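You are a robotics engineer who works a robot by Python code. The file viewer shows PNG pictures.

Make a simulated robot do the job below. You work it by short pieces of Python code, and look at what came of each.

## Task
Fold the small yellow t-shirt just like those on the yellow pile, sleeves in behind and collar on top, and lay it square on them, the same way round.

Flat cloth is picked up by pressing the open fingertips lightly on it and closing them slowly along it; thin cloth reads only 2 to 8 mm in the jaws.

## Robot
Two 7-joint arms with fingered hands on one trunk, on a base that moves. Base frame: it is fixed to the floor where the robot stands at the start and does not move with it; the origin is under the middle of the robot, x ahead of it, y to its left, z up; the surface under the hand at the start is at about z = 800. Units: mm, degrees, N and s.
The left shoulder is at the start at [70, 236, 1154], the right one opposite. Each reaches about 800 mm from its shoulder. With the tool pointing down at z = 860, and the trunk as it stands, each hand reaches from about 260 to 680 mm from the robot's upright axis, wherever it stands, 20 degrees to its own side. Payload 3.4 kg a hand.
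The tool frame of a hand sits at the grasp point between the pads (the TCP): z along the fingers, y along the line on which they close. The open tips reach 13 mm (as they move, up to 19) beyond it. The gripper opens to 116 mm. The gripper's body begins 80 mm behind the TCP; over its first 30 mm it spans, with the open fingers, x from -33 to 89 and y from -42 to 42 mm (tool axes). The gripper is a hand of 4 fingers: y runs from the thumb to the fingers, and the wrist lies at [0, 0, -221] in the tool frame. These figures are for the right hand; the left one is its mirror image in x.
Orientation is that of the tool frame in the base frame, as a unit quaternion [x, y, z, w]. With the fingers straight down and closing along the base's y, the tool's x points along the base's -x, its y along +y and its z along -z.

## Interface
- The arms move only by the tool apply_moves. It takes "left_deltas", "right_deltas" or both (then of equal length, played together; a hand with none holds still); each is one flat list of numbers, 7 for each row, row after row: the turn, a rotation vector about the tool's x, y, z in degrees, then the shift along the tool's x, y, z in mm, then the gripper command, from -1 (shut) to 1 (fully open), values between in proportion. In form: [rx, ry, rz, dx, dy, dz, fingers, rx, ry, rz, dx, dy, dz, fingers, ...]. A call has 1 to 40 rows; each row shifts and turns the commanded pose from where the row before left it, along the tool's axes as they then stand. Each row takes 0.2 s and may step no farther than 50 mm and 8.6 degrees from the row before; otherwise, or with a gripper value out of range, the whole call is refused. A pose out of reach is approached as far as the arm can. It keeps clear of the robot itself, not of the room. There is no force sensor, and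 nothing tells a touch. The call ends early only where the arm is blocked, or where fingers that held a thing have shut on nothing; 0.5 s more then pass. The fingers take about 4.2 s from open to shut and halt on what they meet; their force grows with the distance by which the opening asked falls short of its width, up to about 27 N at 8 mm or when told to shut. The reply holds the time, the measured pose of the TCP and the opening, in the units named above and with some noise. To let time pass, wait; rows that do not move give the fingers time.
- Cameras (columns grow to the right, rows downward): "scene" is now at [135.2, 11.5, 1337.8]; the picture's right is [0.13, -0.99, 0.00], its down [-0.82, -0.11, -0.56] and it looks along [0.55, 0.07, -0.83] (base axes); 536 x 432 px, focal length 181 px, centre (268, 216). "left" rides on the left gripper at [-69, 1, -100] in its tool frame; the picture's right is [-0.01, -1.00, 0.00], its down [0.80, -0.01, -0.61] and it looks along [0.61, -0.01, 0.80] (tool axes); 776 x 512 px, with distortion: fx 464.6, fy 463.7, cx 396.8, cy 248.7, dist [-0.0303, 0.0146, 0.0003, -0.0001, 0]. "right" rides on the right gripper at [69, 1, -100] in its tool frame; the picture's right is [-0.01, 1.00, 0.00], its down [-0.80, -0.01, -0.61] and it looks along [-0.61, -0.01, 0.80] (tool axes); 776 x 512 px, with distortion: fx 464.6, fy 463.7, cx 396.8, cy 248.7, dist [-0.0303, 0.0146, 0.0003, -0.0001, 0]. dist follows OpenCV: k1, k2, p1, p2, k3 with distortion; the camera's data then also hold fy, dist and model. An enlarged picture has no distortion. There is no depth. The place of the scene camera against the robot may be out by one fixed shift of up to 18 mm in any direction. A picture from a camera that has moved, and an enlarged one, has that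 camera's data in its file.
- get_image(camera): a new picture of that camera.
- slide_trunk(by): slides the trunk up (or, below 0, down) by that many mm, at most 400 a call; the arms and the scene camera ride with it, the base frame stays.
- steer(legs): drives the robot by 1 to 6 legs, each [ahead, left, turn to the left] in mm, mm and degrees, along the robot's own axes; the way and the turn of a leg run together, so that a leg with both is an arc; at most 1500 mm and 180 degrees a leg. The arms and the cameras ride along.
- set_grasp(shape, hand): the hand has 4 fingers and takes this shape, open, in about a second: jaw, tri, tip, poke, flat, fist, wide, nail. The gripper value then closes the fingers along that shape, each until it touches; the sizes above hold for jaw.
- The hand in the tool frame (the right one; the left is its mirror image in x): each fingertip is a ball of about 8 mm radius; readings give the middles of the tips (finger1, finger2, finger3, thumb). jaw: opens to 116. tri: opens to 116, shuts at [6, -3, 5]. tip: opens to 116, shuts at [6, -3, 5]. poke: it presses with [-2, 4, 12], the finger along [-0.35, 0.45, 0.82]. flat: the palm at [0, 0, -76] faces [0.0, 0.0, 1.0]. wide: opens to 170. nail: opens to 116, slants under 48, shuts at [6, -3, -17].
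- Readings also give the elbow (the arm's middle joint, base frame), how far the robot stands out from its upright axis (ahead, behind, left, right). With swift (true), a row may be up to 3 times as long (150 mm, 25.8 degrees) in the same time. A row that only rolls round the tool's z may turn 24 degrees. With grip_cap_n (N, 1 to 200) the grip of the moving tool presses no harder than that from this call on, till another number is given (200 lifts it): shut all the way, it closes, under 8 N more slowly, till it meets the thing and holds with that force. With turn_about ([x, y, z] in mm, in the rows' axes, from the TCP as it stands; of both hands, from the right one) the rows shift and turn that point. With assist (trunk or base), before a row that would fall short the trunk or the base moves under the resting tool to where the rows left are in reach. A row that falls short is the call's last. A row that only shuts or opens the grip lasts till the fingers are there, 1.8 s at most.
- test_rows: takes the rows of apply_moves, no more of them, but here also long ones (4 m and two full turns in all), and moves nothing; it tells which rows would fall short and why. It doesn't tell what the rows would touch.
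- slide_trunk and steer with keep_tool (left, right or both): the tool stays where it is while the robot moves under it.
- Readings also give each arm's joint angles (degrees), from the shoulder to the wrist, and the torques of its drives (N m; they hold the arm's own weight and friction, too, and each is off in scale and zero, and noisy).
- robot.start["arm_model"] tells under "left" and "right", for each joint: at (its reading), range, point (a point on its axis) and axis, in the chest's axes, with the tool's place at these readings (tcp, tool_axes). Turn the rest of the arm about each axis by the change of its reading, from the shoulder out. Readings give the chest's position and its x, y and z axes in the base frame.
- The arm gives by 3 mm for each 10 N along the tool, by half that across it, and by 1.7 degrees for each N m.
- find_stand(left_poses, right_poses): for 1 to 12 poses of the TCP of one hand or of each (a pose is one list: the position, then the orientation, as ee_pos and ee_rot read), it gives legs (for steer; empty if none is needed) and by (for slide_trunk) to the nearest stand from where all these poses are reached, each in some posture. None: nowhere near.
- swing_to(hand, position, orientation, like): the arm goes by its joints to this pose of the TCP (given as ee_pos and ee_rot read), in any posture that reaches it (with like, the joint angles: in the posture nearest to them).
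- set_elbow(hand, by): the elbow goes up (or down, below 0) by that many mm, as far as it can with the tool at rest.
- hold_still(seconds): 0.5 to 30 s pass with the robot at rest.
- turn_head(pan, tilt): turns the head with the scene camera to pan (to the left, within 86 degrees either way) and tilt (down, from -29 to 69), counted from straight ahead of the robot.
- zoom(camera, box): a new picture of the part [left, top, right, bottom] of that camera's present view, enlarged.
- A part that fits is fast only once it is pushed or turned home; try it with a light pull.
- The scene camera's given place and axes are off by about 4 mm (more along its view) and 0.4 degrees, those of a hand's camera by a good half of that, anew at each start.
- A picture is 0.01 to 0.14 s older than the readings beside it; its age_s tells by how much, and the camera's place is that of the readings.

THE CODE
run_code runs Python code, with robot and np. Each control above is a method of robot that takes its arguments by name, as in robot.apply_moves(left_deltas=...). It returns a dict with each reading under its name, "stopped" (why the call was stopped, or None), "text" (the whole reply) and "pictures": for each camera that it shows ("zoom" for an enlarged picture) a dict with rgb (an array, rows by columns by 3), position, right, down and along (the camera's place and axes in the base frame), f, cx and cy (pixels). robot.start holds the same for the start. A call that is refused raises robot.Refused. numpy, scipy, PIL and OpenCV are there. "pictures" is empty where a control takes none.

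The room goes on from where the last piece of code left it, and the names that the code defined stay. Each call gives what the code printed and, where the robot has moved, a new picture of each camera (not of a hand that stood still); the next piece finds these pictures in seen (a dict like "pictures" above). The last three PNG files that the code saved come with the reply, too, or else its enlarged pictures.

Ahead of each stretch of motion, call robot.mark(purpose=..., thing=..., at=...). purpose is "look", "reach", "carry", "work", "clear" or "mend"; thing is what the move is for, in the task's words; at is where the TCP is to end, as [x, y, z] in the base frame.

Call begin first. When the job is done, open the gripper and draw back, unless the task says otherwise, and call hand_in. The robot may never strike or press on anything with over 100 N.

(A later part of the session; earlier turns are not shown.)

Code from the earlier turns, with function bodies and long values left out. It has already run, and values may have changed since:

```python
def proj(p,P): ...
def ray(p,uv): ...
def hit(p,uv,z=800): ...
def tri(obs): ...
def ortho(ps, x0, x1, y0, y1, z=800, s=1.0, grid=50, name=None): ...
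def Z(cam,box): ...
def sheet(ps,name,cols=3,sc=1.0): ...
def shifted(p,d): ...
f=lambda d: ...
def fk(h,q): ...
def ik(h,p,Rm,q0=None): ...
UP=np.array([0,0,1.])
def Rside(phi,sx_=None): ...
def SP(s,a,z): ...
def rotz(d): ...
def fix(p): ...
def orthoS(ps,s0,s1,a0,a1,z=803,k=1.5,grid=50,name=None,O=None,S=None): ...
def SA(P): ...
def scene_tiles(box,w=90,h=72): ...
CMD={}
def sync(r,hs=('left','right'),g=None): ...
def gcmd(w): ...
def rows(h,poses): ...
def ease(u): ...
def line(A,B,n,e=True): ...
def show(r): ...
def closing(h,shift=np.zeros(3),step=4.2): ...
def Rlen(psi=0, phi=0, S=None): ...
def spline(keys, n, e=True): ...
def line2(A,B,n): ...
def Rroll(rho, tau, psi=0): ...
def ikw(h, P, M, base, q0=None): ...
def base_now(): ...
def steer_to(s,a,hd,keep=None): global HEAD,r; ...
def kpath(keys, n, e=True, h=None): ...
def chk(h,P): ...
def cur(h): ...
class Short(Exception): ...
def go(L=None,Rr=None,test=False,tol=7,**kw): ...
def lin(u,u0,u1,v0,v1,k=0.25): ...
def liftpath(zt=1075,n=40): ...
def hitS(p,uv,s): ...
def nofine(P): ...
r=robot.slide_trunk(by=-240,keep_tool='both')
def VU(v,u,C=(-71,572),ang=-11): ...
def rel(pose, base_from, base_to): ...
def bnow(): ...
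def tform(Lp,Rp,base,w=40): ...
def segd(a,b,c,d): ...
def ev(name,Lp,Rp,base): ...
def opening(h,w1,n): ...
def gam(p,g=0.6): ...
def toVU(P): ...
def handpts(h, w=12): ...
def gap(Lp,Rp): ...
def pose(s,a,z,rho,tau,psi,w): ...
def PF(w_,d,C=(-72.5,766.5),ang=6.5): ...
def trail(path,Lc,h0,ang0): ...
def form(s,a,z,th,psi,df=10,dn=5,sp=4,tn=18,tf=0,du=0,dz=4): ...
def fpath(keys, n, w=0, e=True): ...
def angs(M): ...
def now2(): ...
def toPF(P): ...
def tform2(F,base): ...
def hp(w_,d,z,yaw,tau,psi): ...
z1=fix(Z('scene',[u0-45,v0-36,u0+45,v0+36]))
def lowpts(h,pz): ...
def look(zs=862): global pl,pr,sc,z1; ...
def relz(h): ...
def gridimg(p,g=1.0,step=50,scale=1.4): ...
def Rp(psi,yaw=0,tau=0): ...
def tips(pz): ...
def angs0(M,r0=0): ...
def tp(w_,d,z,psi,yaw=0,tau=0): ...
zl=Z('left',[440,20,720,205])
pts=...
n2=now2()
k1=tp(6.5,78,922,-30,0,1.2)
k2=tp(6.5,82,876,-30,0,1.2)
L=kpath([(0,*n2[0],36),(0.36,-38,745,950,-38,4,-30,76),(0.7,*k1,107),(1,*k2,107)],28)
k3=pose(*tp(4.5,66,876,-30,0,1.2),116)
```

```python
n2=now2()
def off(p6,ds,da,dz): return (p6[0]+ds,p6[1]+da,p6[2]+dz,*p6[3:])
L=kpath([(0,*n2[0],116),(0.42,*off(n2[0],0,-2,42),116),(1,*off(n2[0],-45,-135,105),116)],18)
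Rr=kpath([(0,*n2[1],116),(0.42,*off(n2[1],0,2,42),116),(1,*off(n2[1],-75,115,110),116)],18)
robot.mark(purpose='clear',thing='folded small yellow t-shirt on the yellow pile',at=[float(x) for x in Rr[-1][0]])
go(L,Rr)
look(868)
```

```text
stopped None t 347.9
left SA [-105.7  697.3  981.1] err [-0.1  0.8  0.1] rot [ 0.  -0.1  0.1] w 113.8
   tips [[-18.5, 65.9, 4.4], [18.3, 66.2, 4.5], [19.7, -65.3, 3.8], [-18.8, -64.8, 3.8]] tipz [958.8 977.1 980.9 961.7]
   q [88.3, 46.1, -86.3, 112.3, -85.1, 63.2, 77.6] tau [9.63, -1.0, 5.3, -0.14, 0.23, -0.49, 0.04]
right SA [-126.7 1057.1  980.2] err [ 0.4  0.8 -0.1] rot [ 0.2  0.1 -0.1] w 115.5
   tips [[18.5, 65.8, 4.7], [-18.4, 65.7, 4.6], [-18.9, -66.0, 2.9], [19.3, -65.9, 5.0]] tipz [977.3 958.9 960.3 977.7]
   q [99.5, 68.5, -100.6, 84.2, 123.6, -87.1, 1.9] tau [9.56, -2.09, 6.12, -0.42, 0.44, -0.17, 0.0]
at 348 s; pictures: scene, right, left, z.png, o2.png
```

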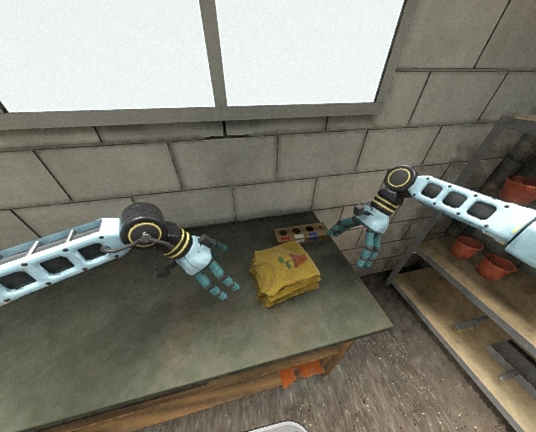

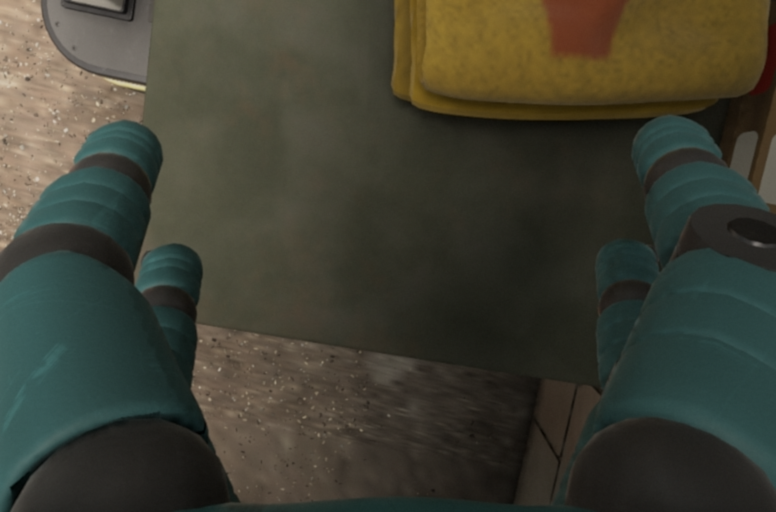

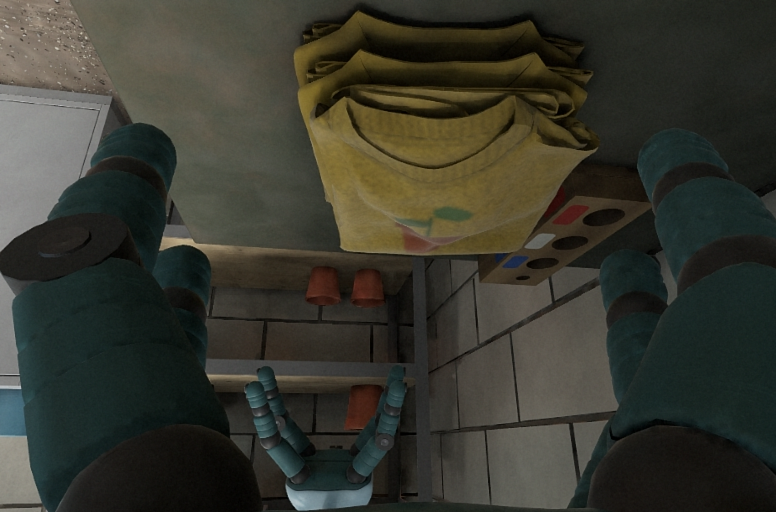

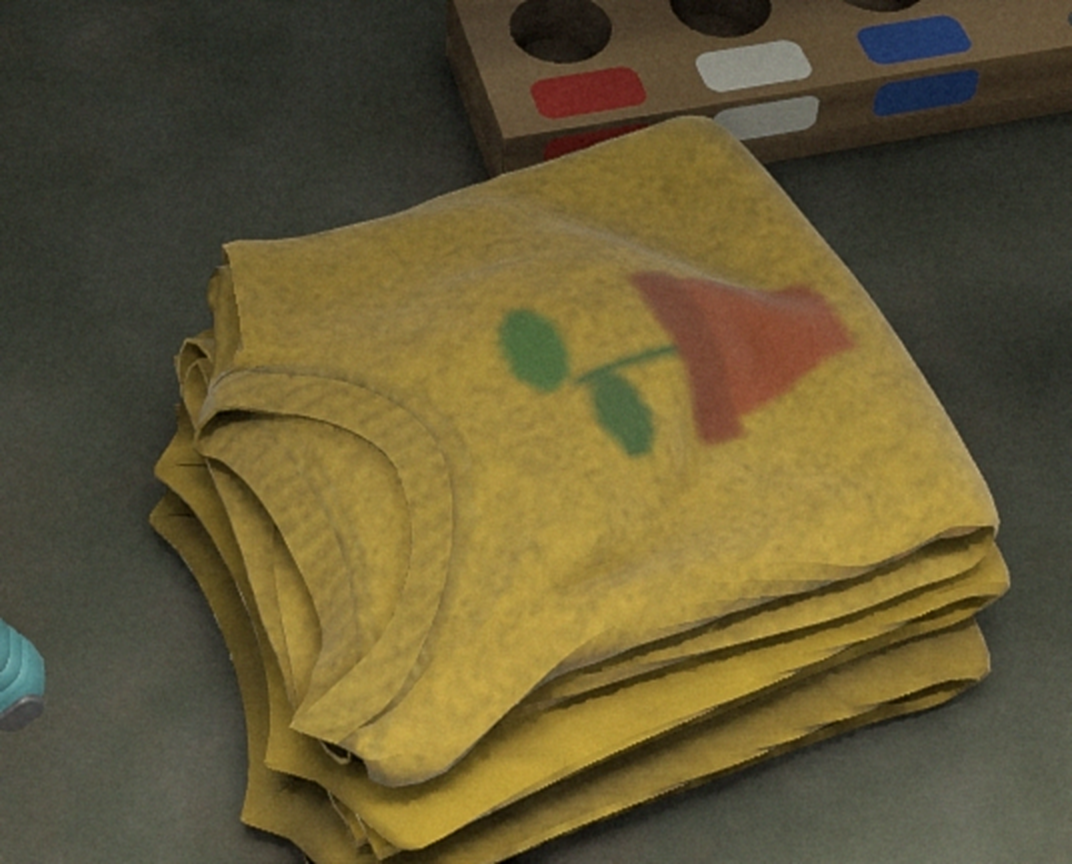

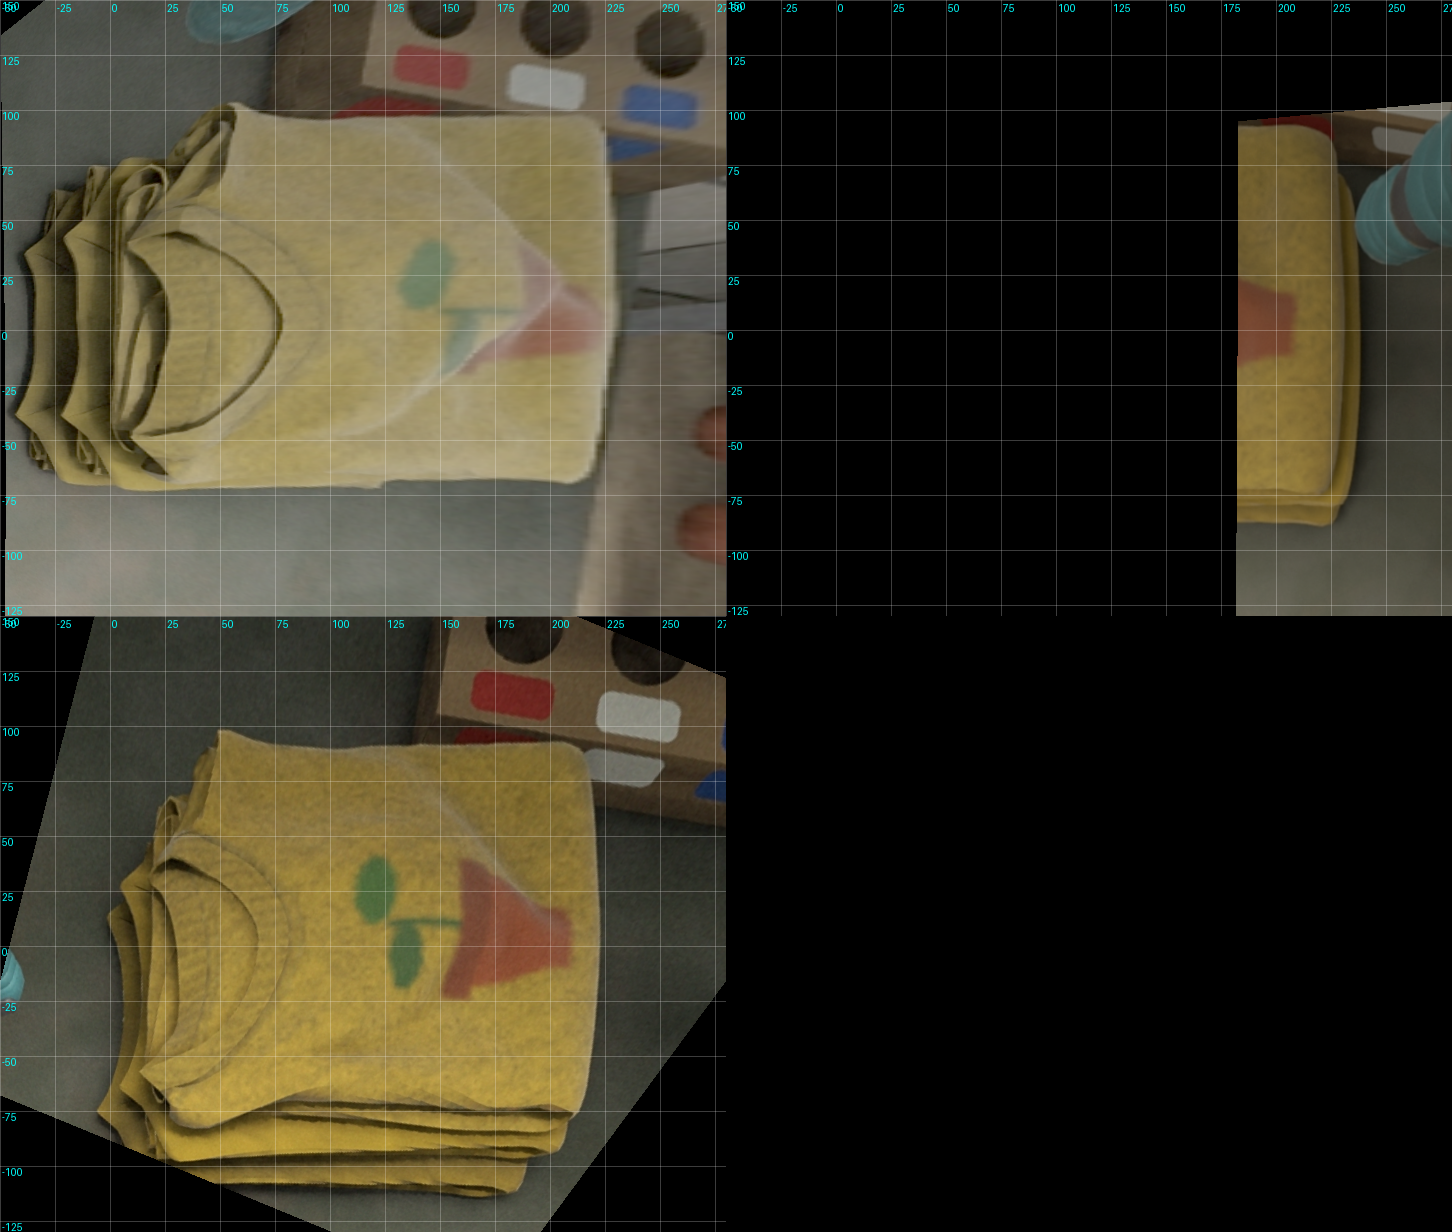

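```python
zl=Z('left',[270,0,670,264])
gridimg(zl,0.6).save('a.png'); gridimg(z1,1,scale=2).save('c.png')
```

```text
at 348 s; pictures: a.png, c.png
```

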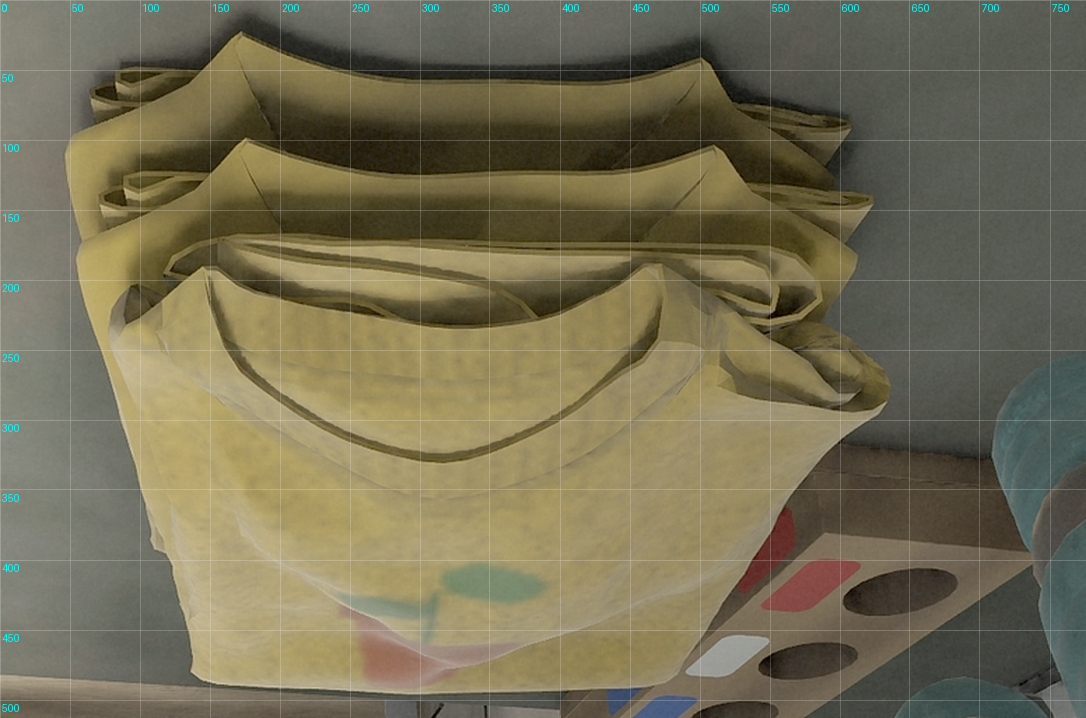

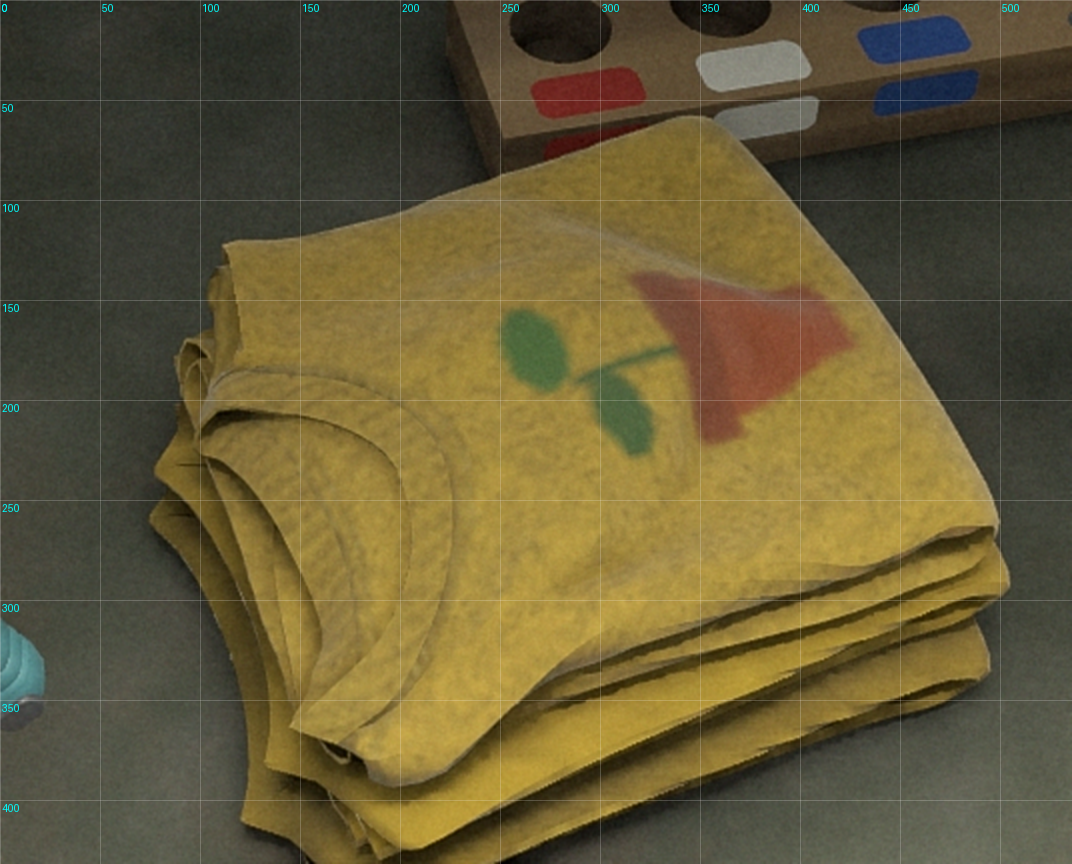

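```python
pts={'far collar':[(z1,(98,221)),(zl,(467,188))],
'near collar':[(z1,(145,363)),(zl,(147,190))],
'pile far collar':[(z1,(77,235)),(zl,(511,104))],
'pile near collar':[(z1,(133,383)),(zl,(175,99))],
'pile near shoulder':[(z1,(207,424)),(zl,(56,178))],
'far corner':[(z1,(112,122)),(zl,(626,293))],
'near corner':[(z1,(195,392)),(zl,(80,232))],
'neckline':[(z1,(198,238)),(zl,(315,328))],
'leaf far':[(z1,(266,174)),(zl,(352,416))],
'stem base':[(z1,(288,190)),(zl,(309,427))],
'stem top':[(z1,(337,174)),(zl,(305,460))],
'pot rim far':[(z1,(315,138)),(zl,(370,461))],
'fold near':[(z1,(497,262)),(zl,(138,480))],
'fold far':[(z1,(355,60)),(zl,(482,484))]}
for k,v in pts.items():
    o=tri([(a_,np.array(b_,float)) for a_,b_ in v]); print(k,toPF(o[0]),[np.round(np.linalg.norm(x)) for x in o[1]])
print('rack front-left top corner',SA(hit(z1,(251,68),838)))
```

```text
far collar [ 42.6  21.  855.7] [np.float64(2.0), np.float64(3.0)]
near collar [-50.2  15.9 859.8] [np.float64(4.0), np.float64(8.0)]
pile far collar [ 54.6  10.6 833.5] [np.float64(3.0), np.float64(6.0)]
pile near collar [-42.7  11.2 830.6] [np.float64(4.0), np.float64(8.0)]
pile near shoulder [-80.9  37.6 836.4] [np.float64(4.0), np.float64(6.0)]
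far corner [ 97.   48.7 872.2] [np.float64(3.0), np.float64(5.0)]
near corner [-72.7  34.5 858.6] [np.float64(7.0), np.float64(11.0)]
neckline [  0.6  66.  873. ] [np.float64(5.0), np.float64(7.0)]
leaf far [ 19.5 116.1 880.4] [np.float64(3.0), np.float64(4.0)]
stem base [  3.7 122.3 881.9] [np.float64(3.0), np.float64(4.0)]
stem top [  4.2 153.8 881.1] [np.float64(4.0), np.float64(5.0)]
pot rim far [ 31.5 153.8 882. ] [np.float64(3.0), np.float64(4.0)]
fold near [-71.1 214.4 864. ] [np.float64(4.0), np.float64(4.0)]
fold far [ 95.4 217.4 864.7] [np.float64(6.0), np.float64(8.0)]
rack front-left top corner [ 77.8 911.4 838. ]
at 348 s; pictures: none, as the robot has not moved
```

```python
n2=now2()
k1=tp(14,130,925,3,-180); k2=tp(14,127,879,0,-180)
print(np.round(tips(pose(*k2,40)),1))
Rr=kpath([(0,*n2[1],116),(0.38,-70,960,962,-174,-1,17,72),(0.72,*k1,40),(1,*k2,40)],24); chk('right',Rr)
print(min(round(gap(CMD['left'],a_)) for a_ in Rr))
robot.mark(purpose='work',thing='middle of the folded small yellow t-shirt, patted flat',at=[float(x) for x in Rr[-1][0]])
go(None,Rr)
look(868)
```

```text
[[ 42. 108. 866.]
 [-14. 108. 866.]
 [ 42. 146. 866.]
 [-14. 146. 866.]]
right 24 max turn 2.7 max step 15.7
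85
stopped None t 353.1
left SA [-105.8  696.5  981. ] err [-0.3 -0.  -0. ] rot [-0.1 -0.2  0. ] w 113.8
   tips [[-18.5, 65.9, 4.4], [18.3, 66.2, 4.5], [19.7, -65.3, 3.8], [-18.8, -64.8, 3.8]] tipz [958.9 977.1 980.6 961.4]
   q [89.5, 46.2, -87.5, 112.4, -84.5, 62.5, 77.6] tau [9.24, -0.61, 5.39, 0.03, 0.19, -0.58, 0.04]
right SA [-44.2 891.3 879.8] err [-0.   0.2  0.8] rot [-0.1  0.1  0. ] w 40.0
   tips [[19.7, 28.8, 5.3], [-18.8, 27.3, 4.9], [-19.4, -28.3, 4.1], [18.9, -28.0, 5.3]] tipz [866.6 866.9 867.6 866.5]
   q [98.3, 28.9, -113.2, 80.0, 100.8, -72.3, 35.8] tau [12.52, -1.13, 5.91, -1.37, 0.09, -0.1, -0.06]
at 353 s; pictures: scene, right, z.png, o2.png
```

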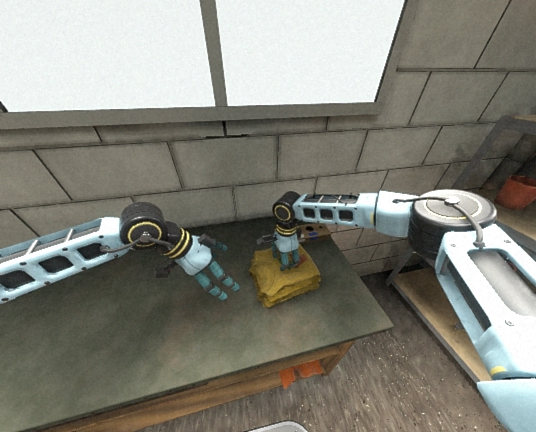

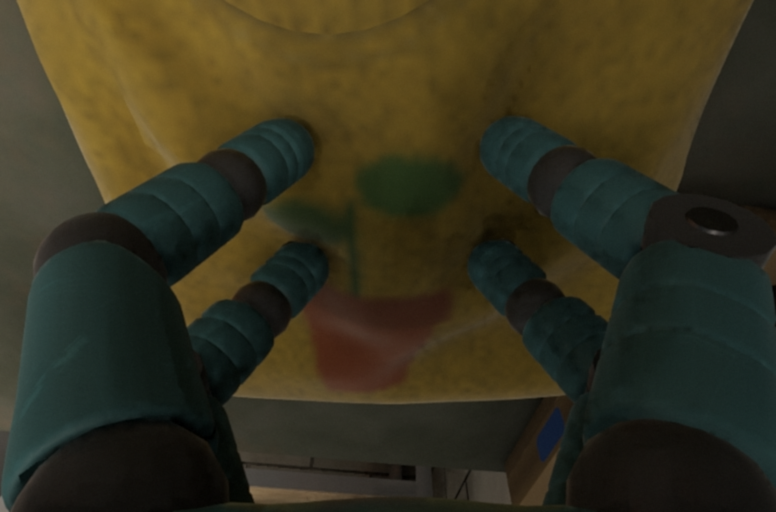

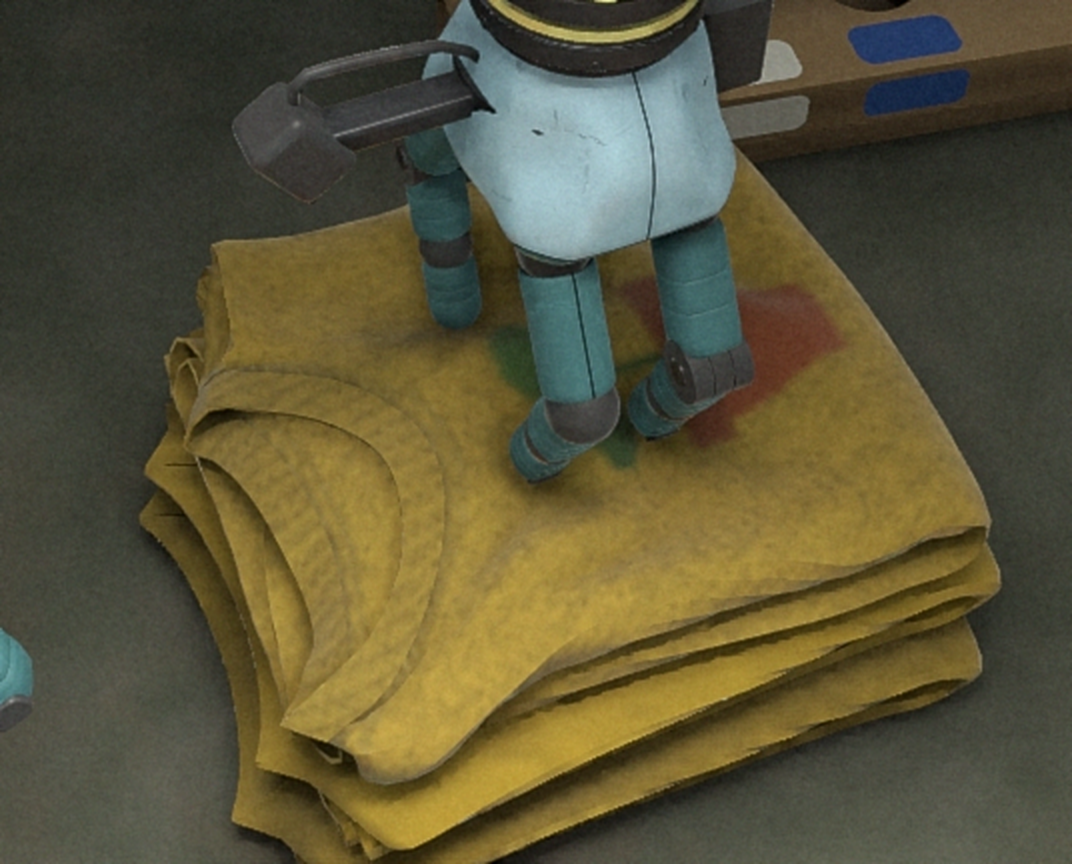

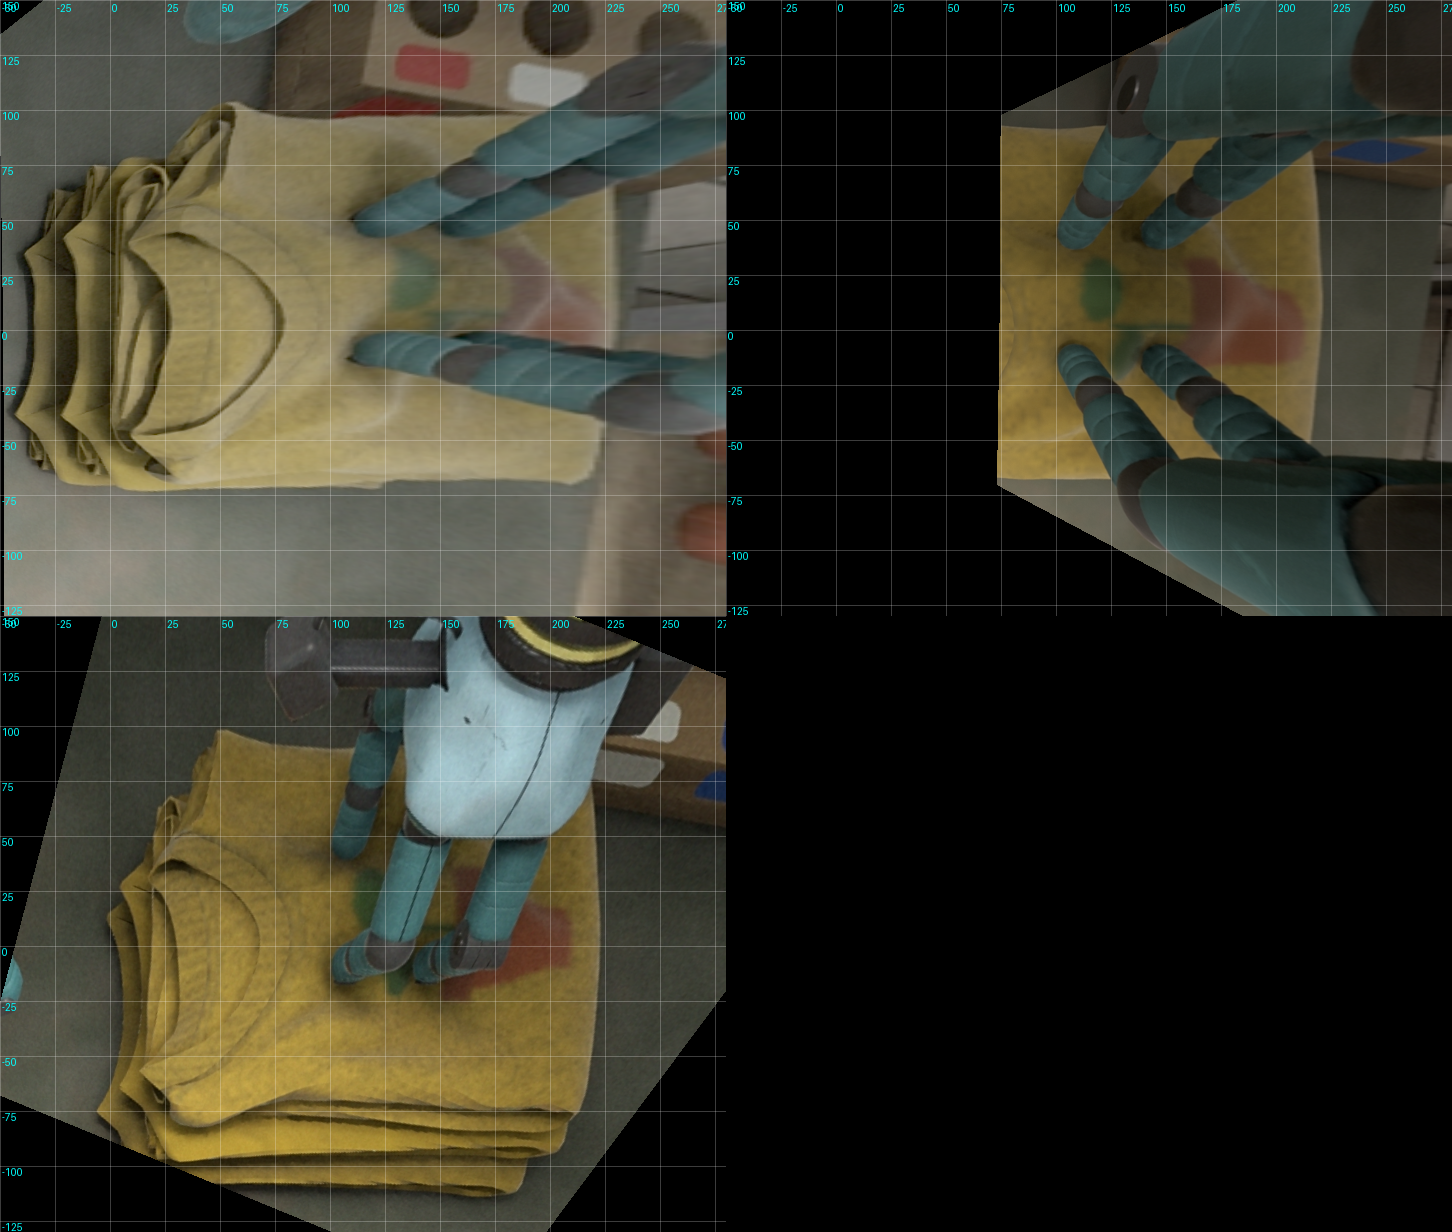

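```python
p_,M_,w_=CMD['right']; dn_=(p_-UP*7,M_,w_)
go(None,line(CMD['right'],dn_,4)+[dn_]*3)
n2=now2()
Rr=kpath([(0,*n2[1],40),(0.35,*off(n2[1],0,1,45),52),(1,-170,1040,985,-170,0,15,116)],20); chk('right',Rr)
robot.mark(purpose='clear',thing='folded small yellow t-shirt on the yellow pile',at=[float(x) for x in Rr[-1][0]])
go(None,Rr)
look(868)
zl=Z('left',[270,0,670,264]); gridimg(zl,0.6).save('a.png'); gridimg(z1,1,scale=2).save('c.png')
```

```text
stopped None t 354.7
left SA [-105.8  696.5  981. ] err [-0.3 -0.  -0. ] rot [-0.1 -0.2  0. ] w 113.8
   tips [[-18.5, 65.9, 4.4], [18.3, 66.2, 4.5], [19.7, -65.3, 3.8], [-18.8, -64.8, 3.8]] tipz [958.9 977.1 980.6 961.4]
   q [89.5, 46.2, -87.5, 112.4, -84.5, 62.5, 77.6] tau [9.34, -0.57, 5.36, 0.11, 0.18, -0.58, 0.04]
right SA [-43.3 890.9 872.7] err [ 0.9 -0.2  0.7] rot [-0.1  0.2  0. ] w 40.0
   tips [[19.7, 28.8, 5.3], [-18.8, 27.3, 4.9], [-19.4, -28.3, 4.1], [18.9, -28.0, 5.3]] tipz [859.5 859.8 860.5 859.4]
   q [97.4, 28.5, -113.3, 79.4, 100.4, -71.7, 35.7] tau [12.73, -0.61, 5.36, -1.11, 0.07, -0.14, -0.03]
right 20 max turn 1.8 max step 22.7
stopped None t 359.5
left SA [-105.9  697.4  981. ] err [-0.3  0.8 -0. ] rot [-0.1 -0.2  0. ] w 113.8
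   tips [[-18.5, 65.9, 4.4], [18.3, 66.2, 4.5], [19.7, -65.3, 3.8], [-18.8, -64.8, 3.8]] tipz [958.9 977.1 980.6 961.4]
   q [89.3, 46.1, -87.6, 112.2, -84.5, 62.4, 77.4] tau [9.49, -1.04, 5.32, 0.01, 0.15, -0.58, 0.07]
right SA [-169.7 1040.5  985.5] err [0.3 0.5 0.5] rot [-0.1  0.1  0.1] w 115.8
   tips [[18.9, 65.8, 5.1], [-18.9, 66.9, 5.2], [-18.9, -66.4, 3.7], [18.5, -66.4, 4.4]] tipz [980.5 970.8 966.  974.9]
   q [111.4, 76.3, -107.7, 107.8, 109.3, -84.9, 14.7] tau [7.99, -2.75, 6.42, -0.51, 0.32, -0.1, -0.07]
at 360 s; pictures: scene, right, o2.png, a.png, c.png
```

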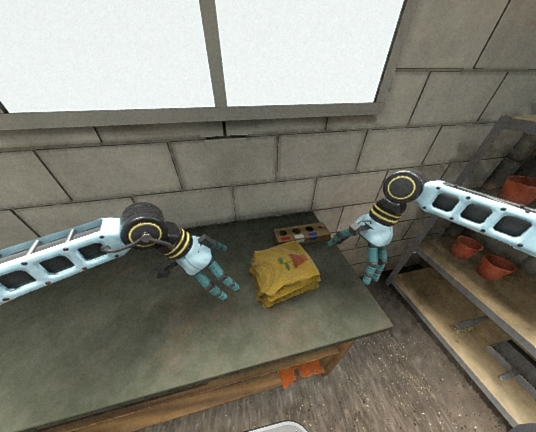

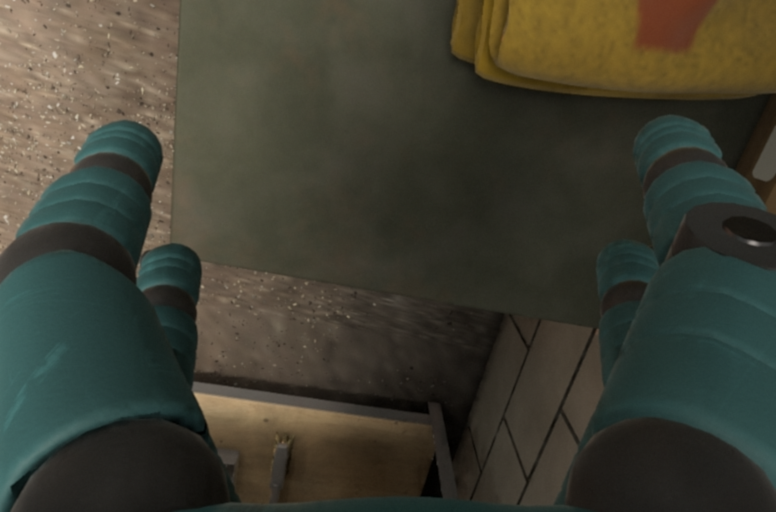

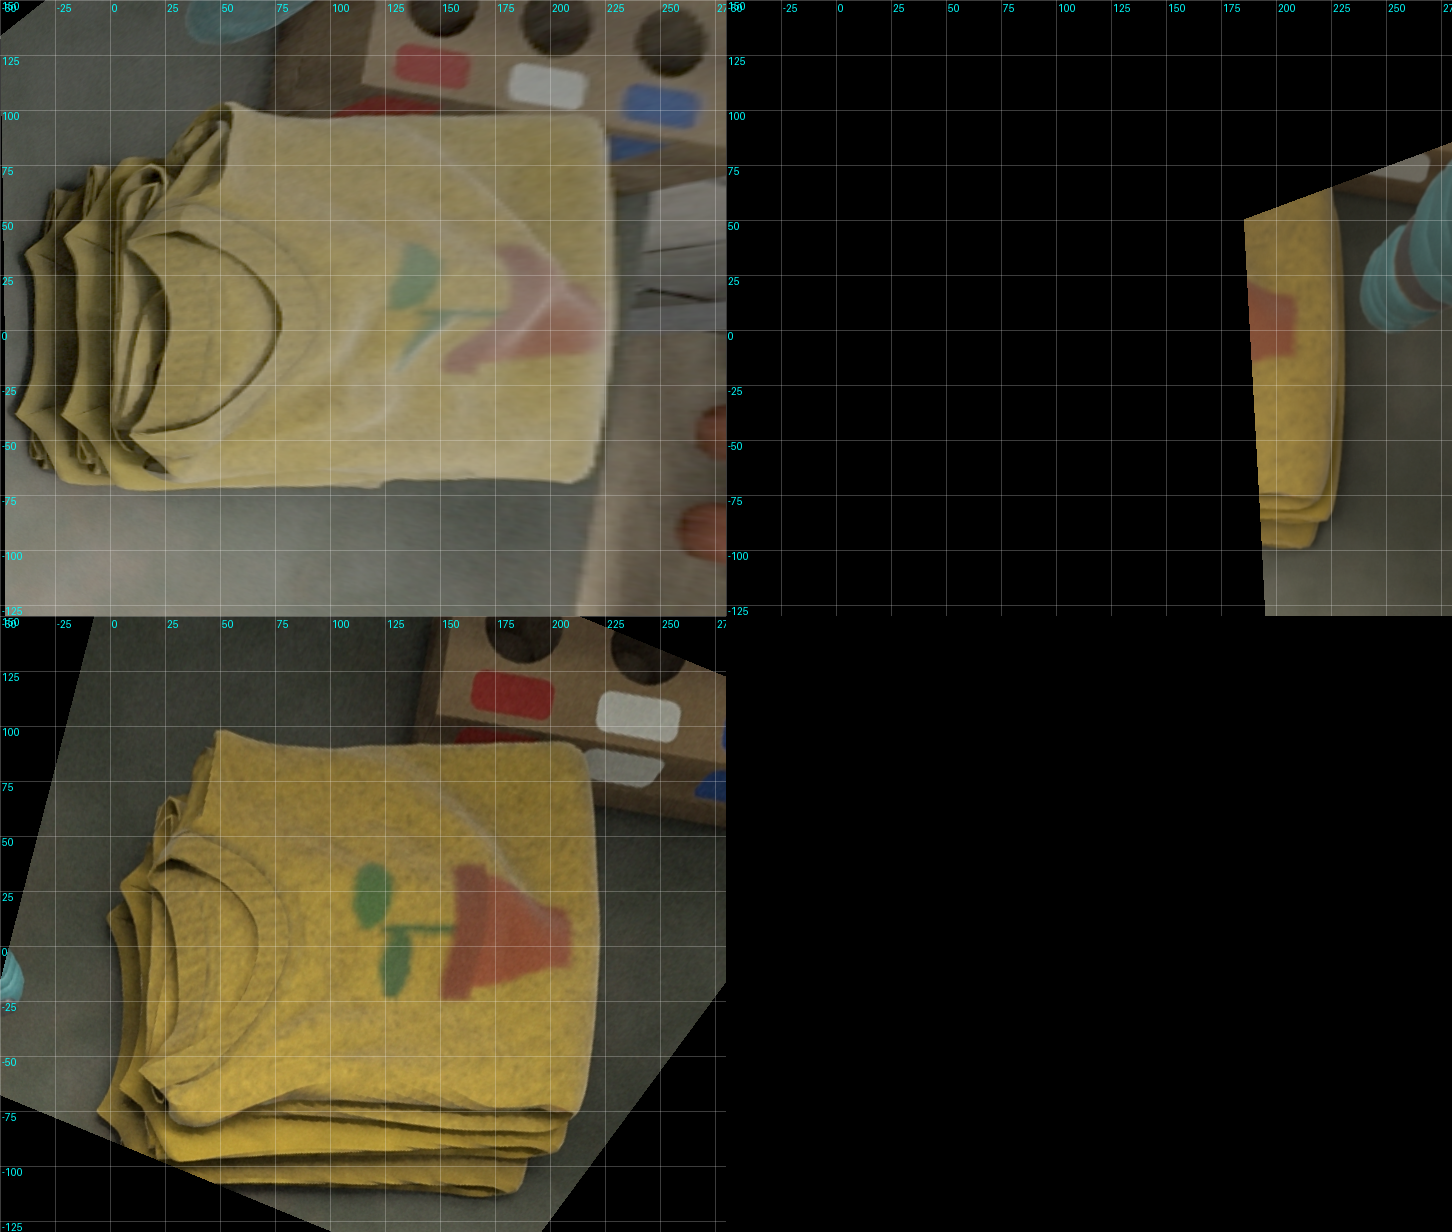

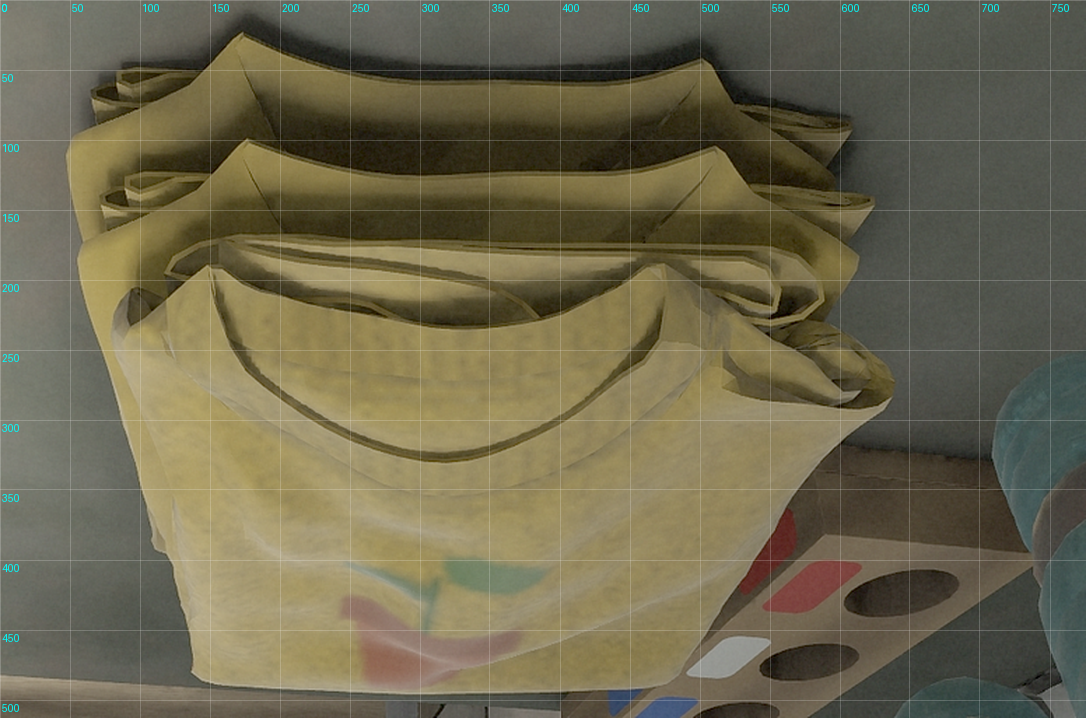

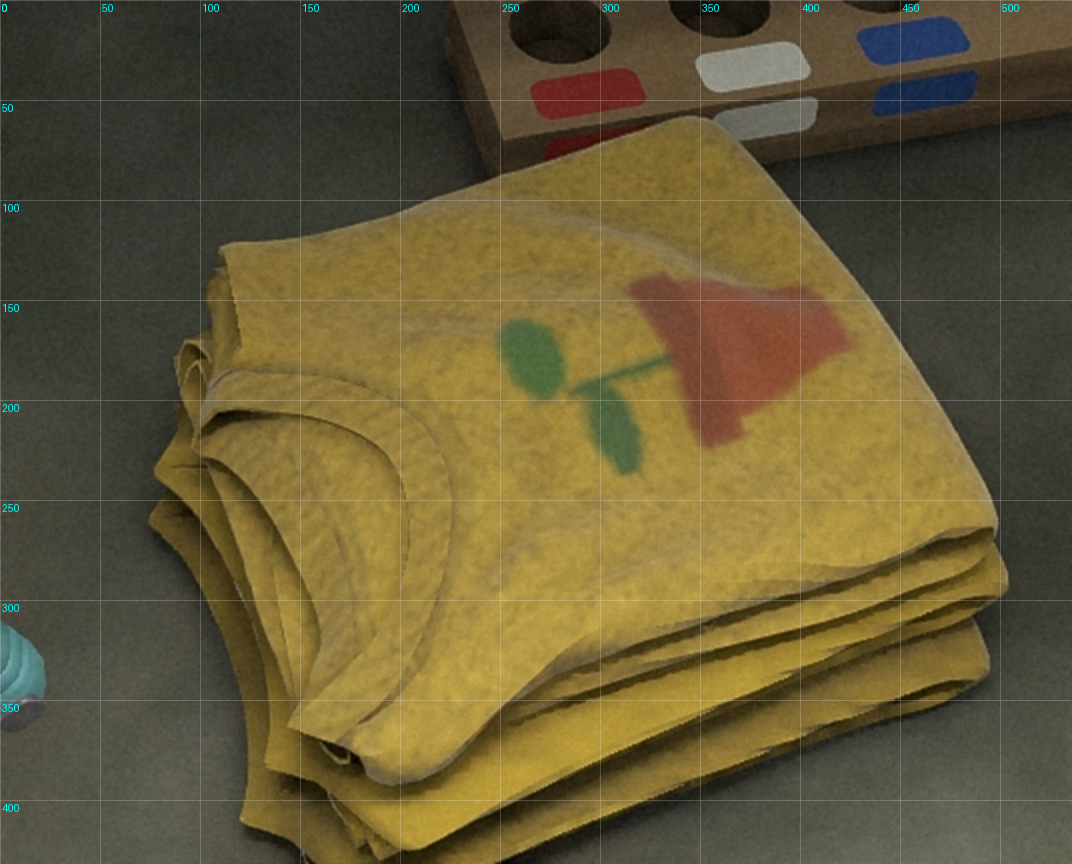

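```python
pts={'far collar':[(z1,(97,221)),(zl,(468,188))],
'near collar':[(z1,(143,362)),(zl,(150,190))],
'pile far collar':[(z1,(77,235)),(zl,(511,104))],
'pile near collar':[(z1,(132,383)),(zl,(176,99))],
'leaf far':[(z1,(265,180)),(zl,(353,411))],
'stem base':[(z1,(286,196)),(zl,(309,421))],
'stem top':[(z1,(335,178)),(zl,(305,452))],
'pot rim far':[(z1,(314,143)),(zl,(371,452))],
'far corner':[(z1,(111,122)),(zl,(629,290))]}
for k,v in pts.items():
    o=tri([(a_,np.array(b_,float)) for a_,b_ in v]); print(k,toPF(o[0]))
print(r['left_grip_width'],r['right_grip_width'],toPF(CMD['left'][0]),toPF(CMD['right'][0]))
```

```text
far collar [ 42.7  20.4 856.1]
near collar [-49.4  15.2 860.3]
pile far collar [ 54.7  10.6 833.5]
pile near collar [-42.5  10.7 830.9]
leaf far [ 19.  115.3 877.8]
stem base [  3.  120.9 879.3]
stem top [  4.4 153.1 877.6]
pot rim far [ 32.  153.9 877.5]
far corner [ 98.1  48.5 871.3]
113.8 115.8 [-24.9 -73.2 981. ] [-127.8  260.7  985. ]
at 360 s; pictures: none, as the robot has not moved
```

Request:
hand_in()

```text
Handed in.
```

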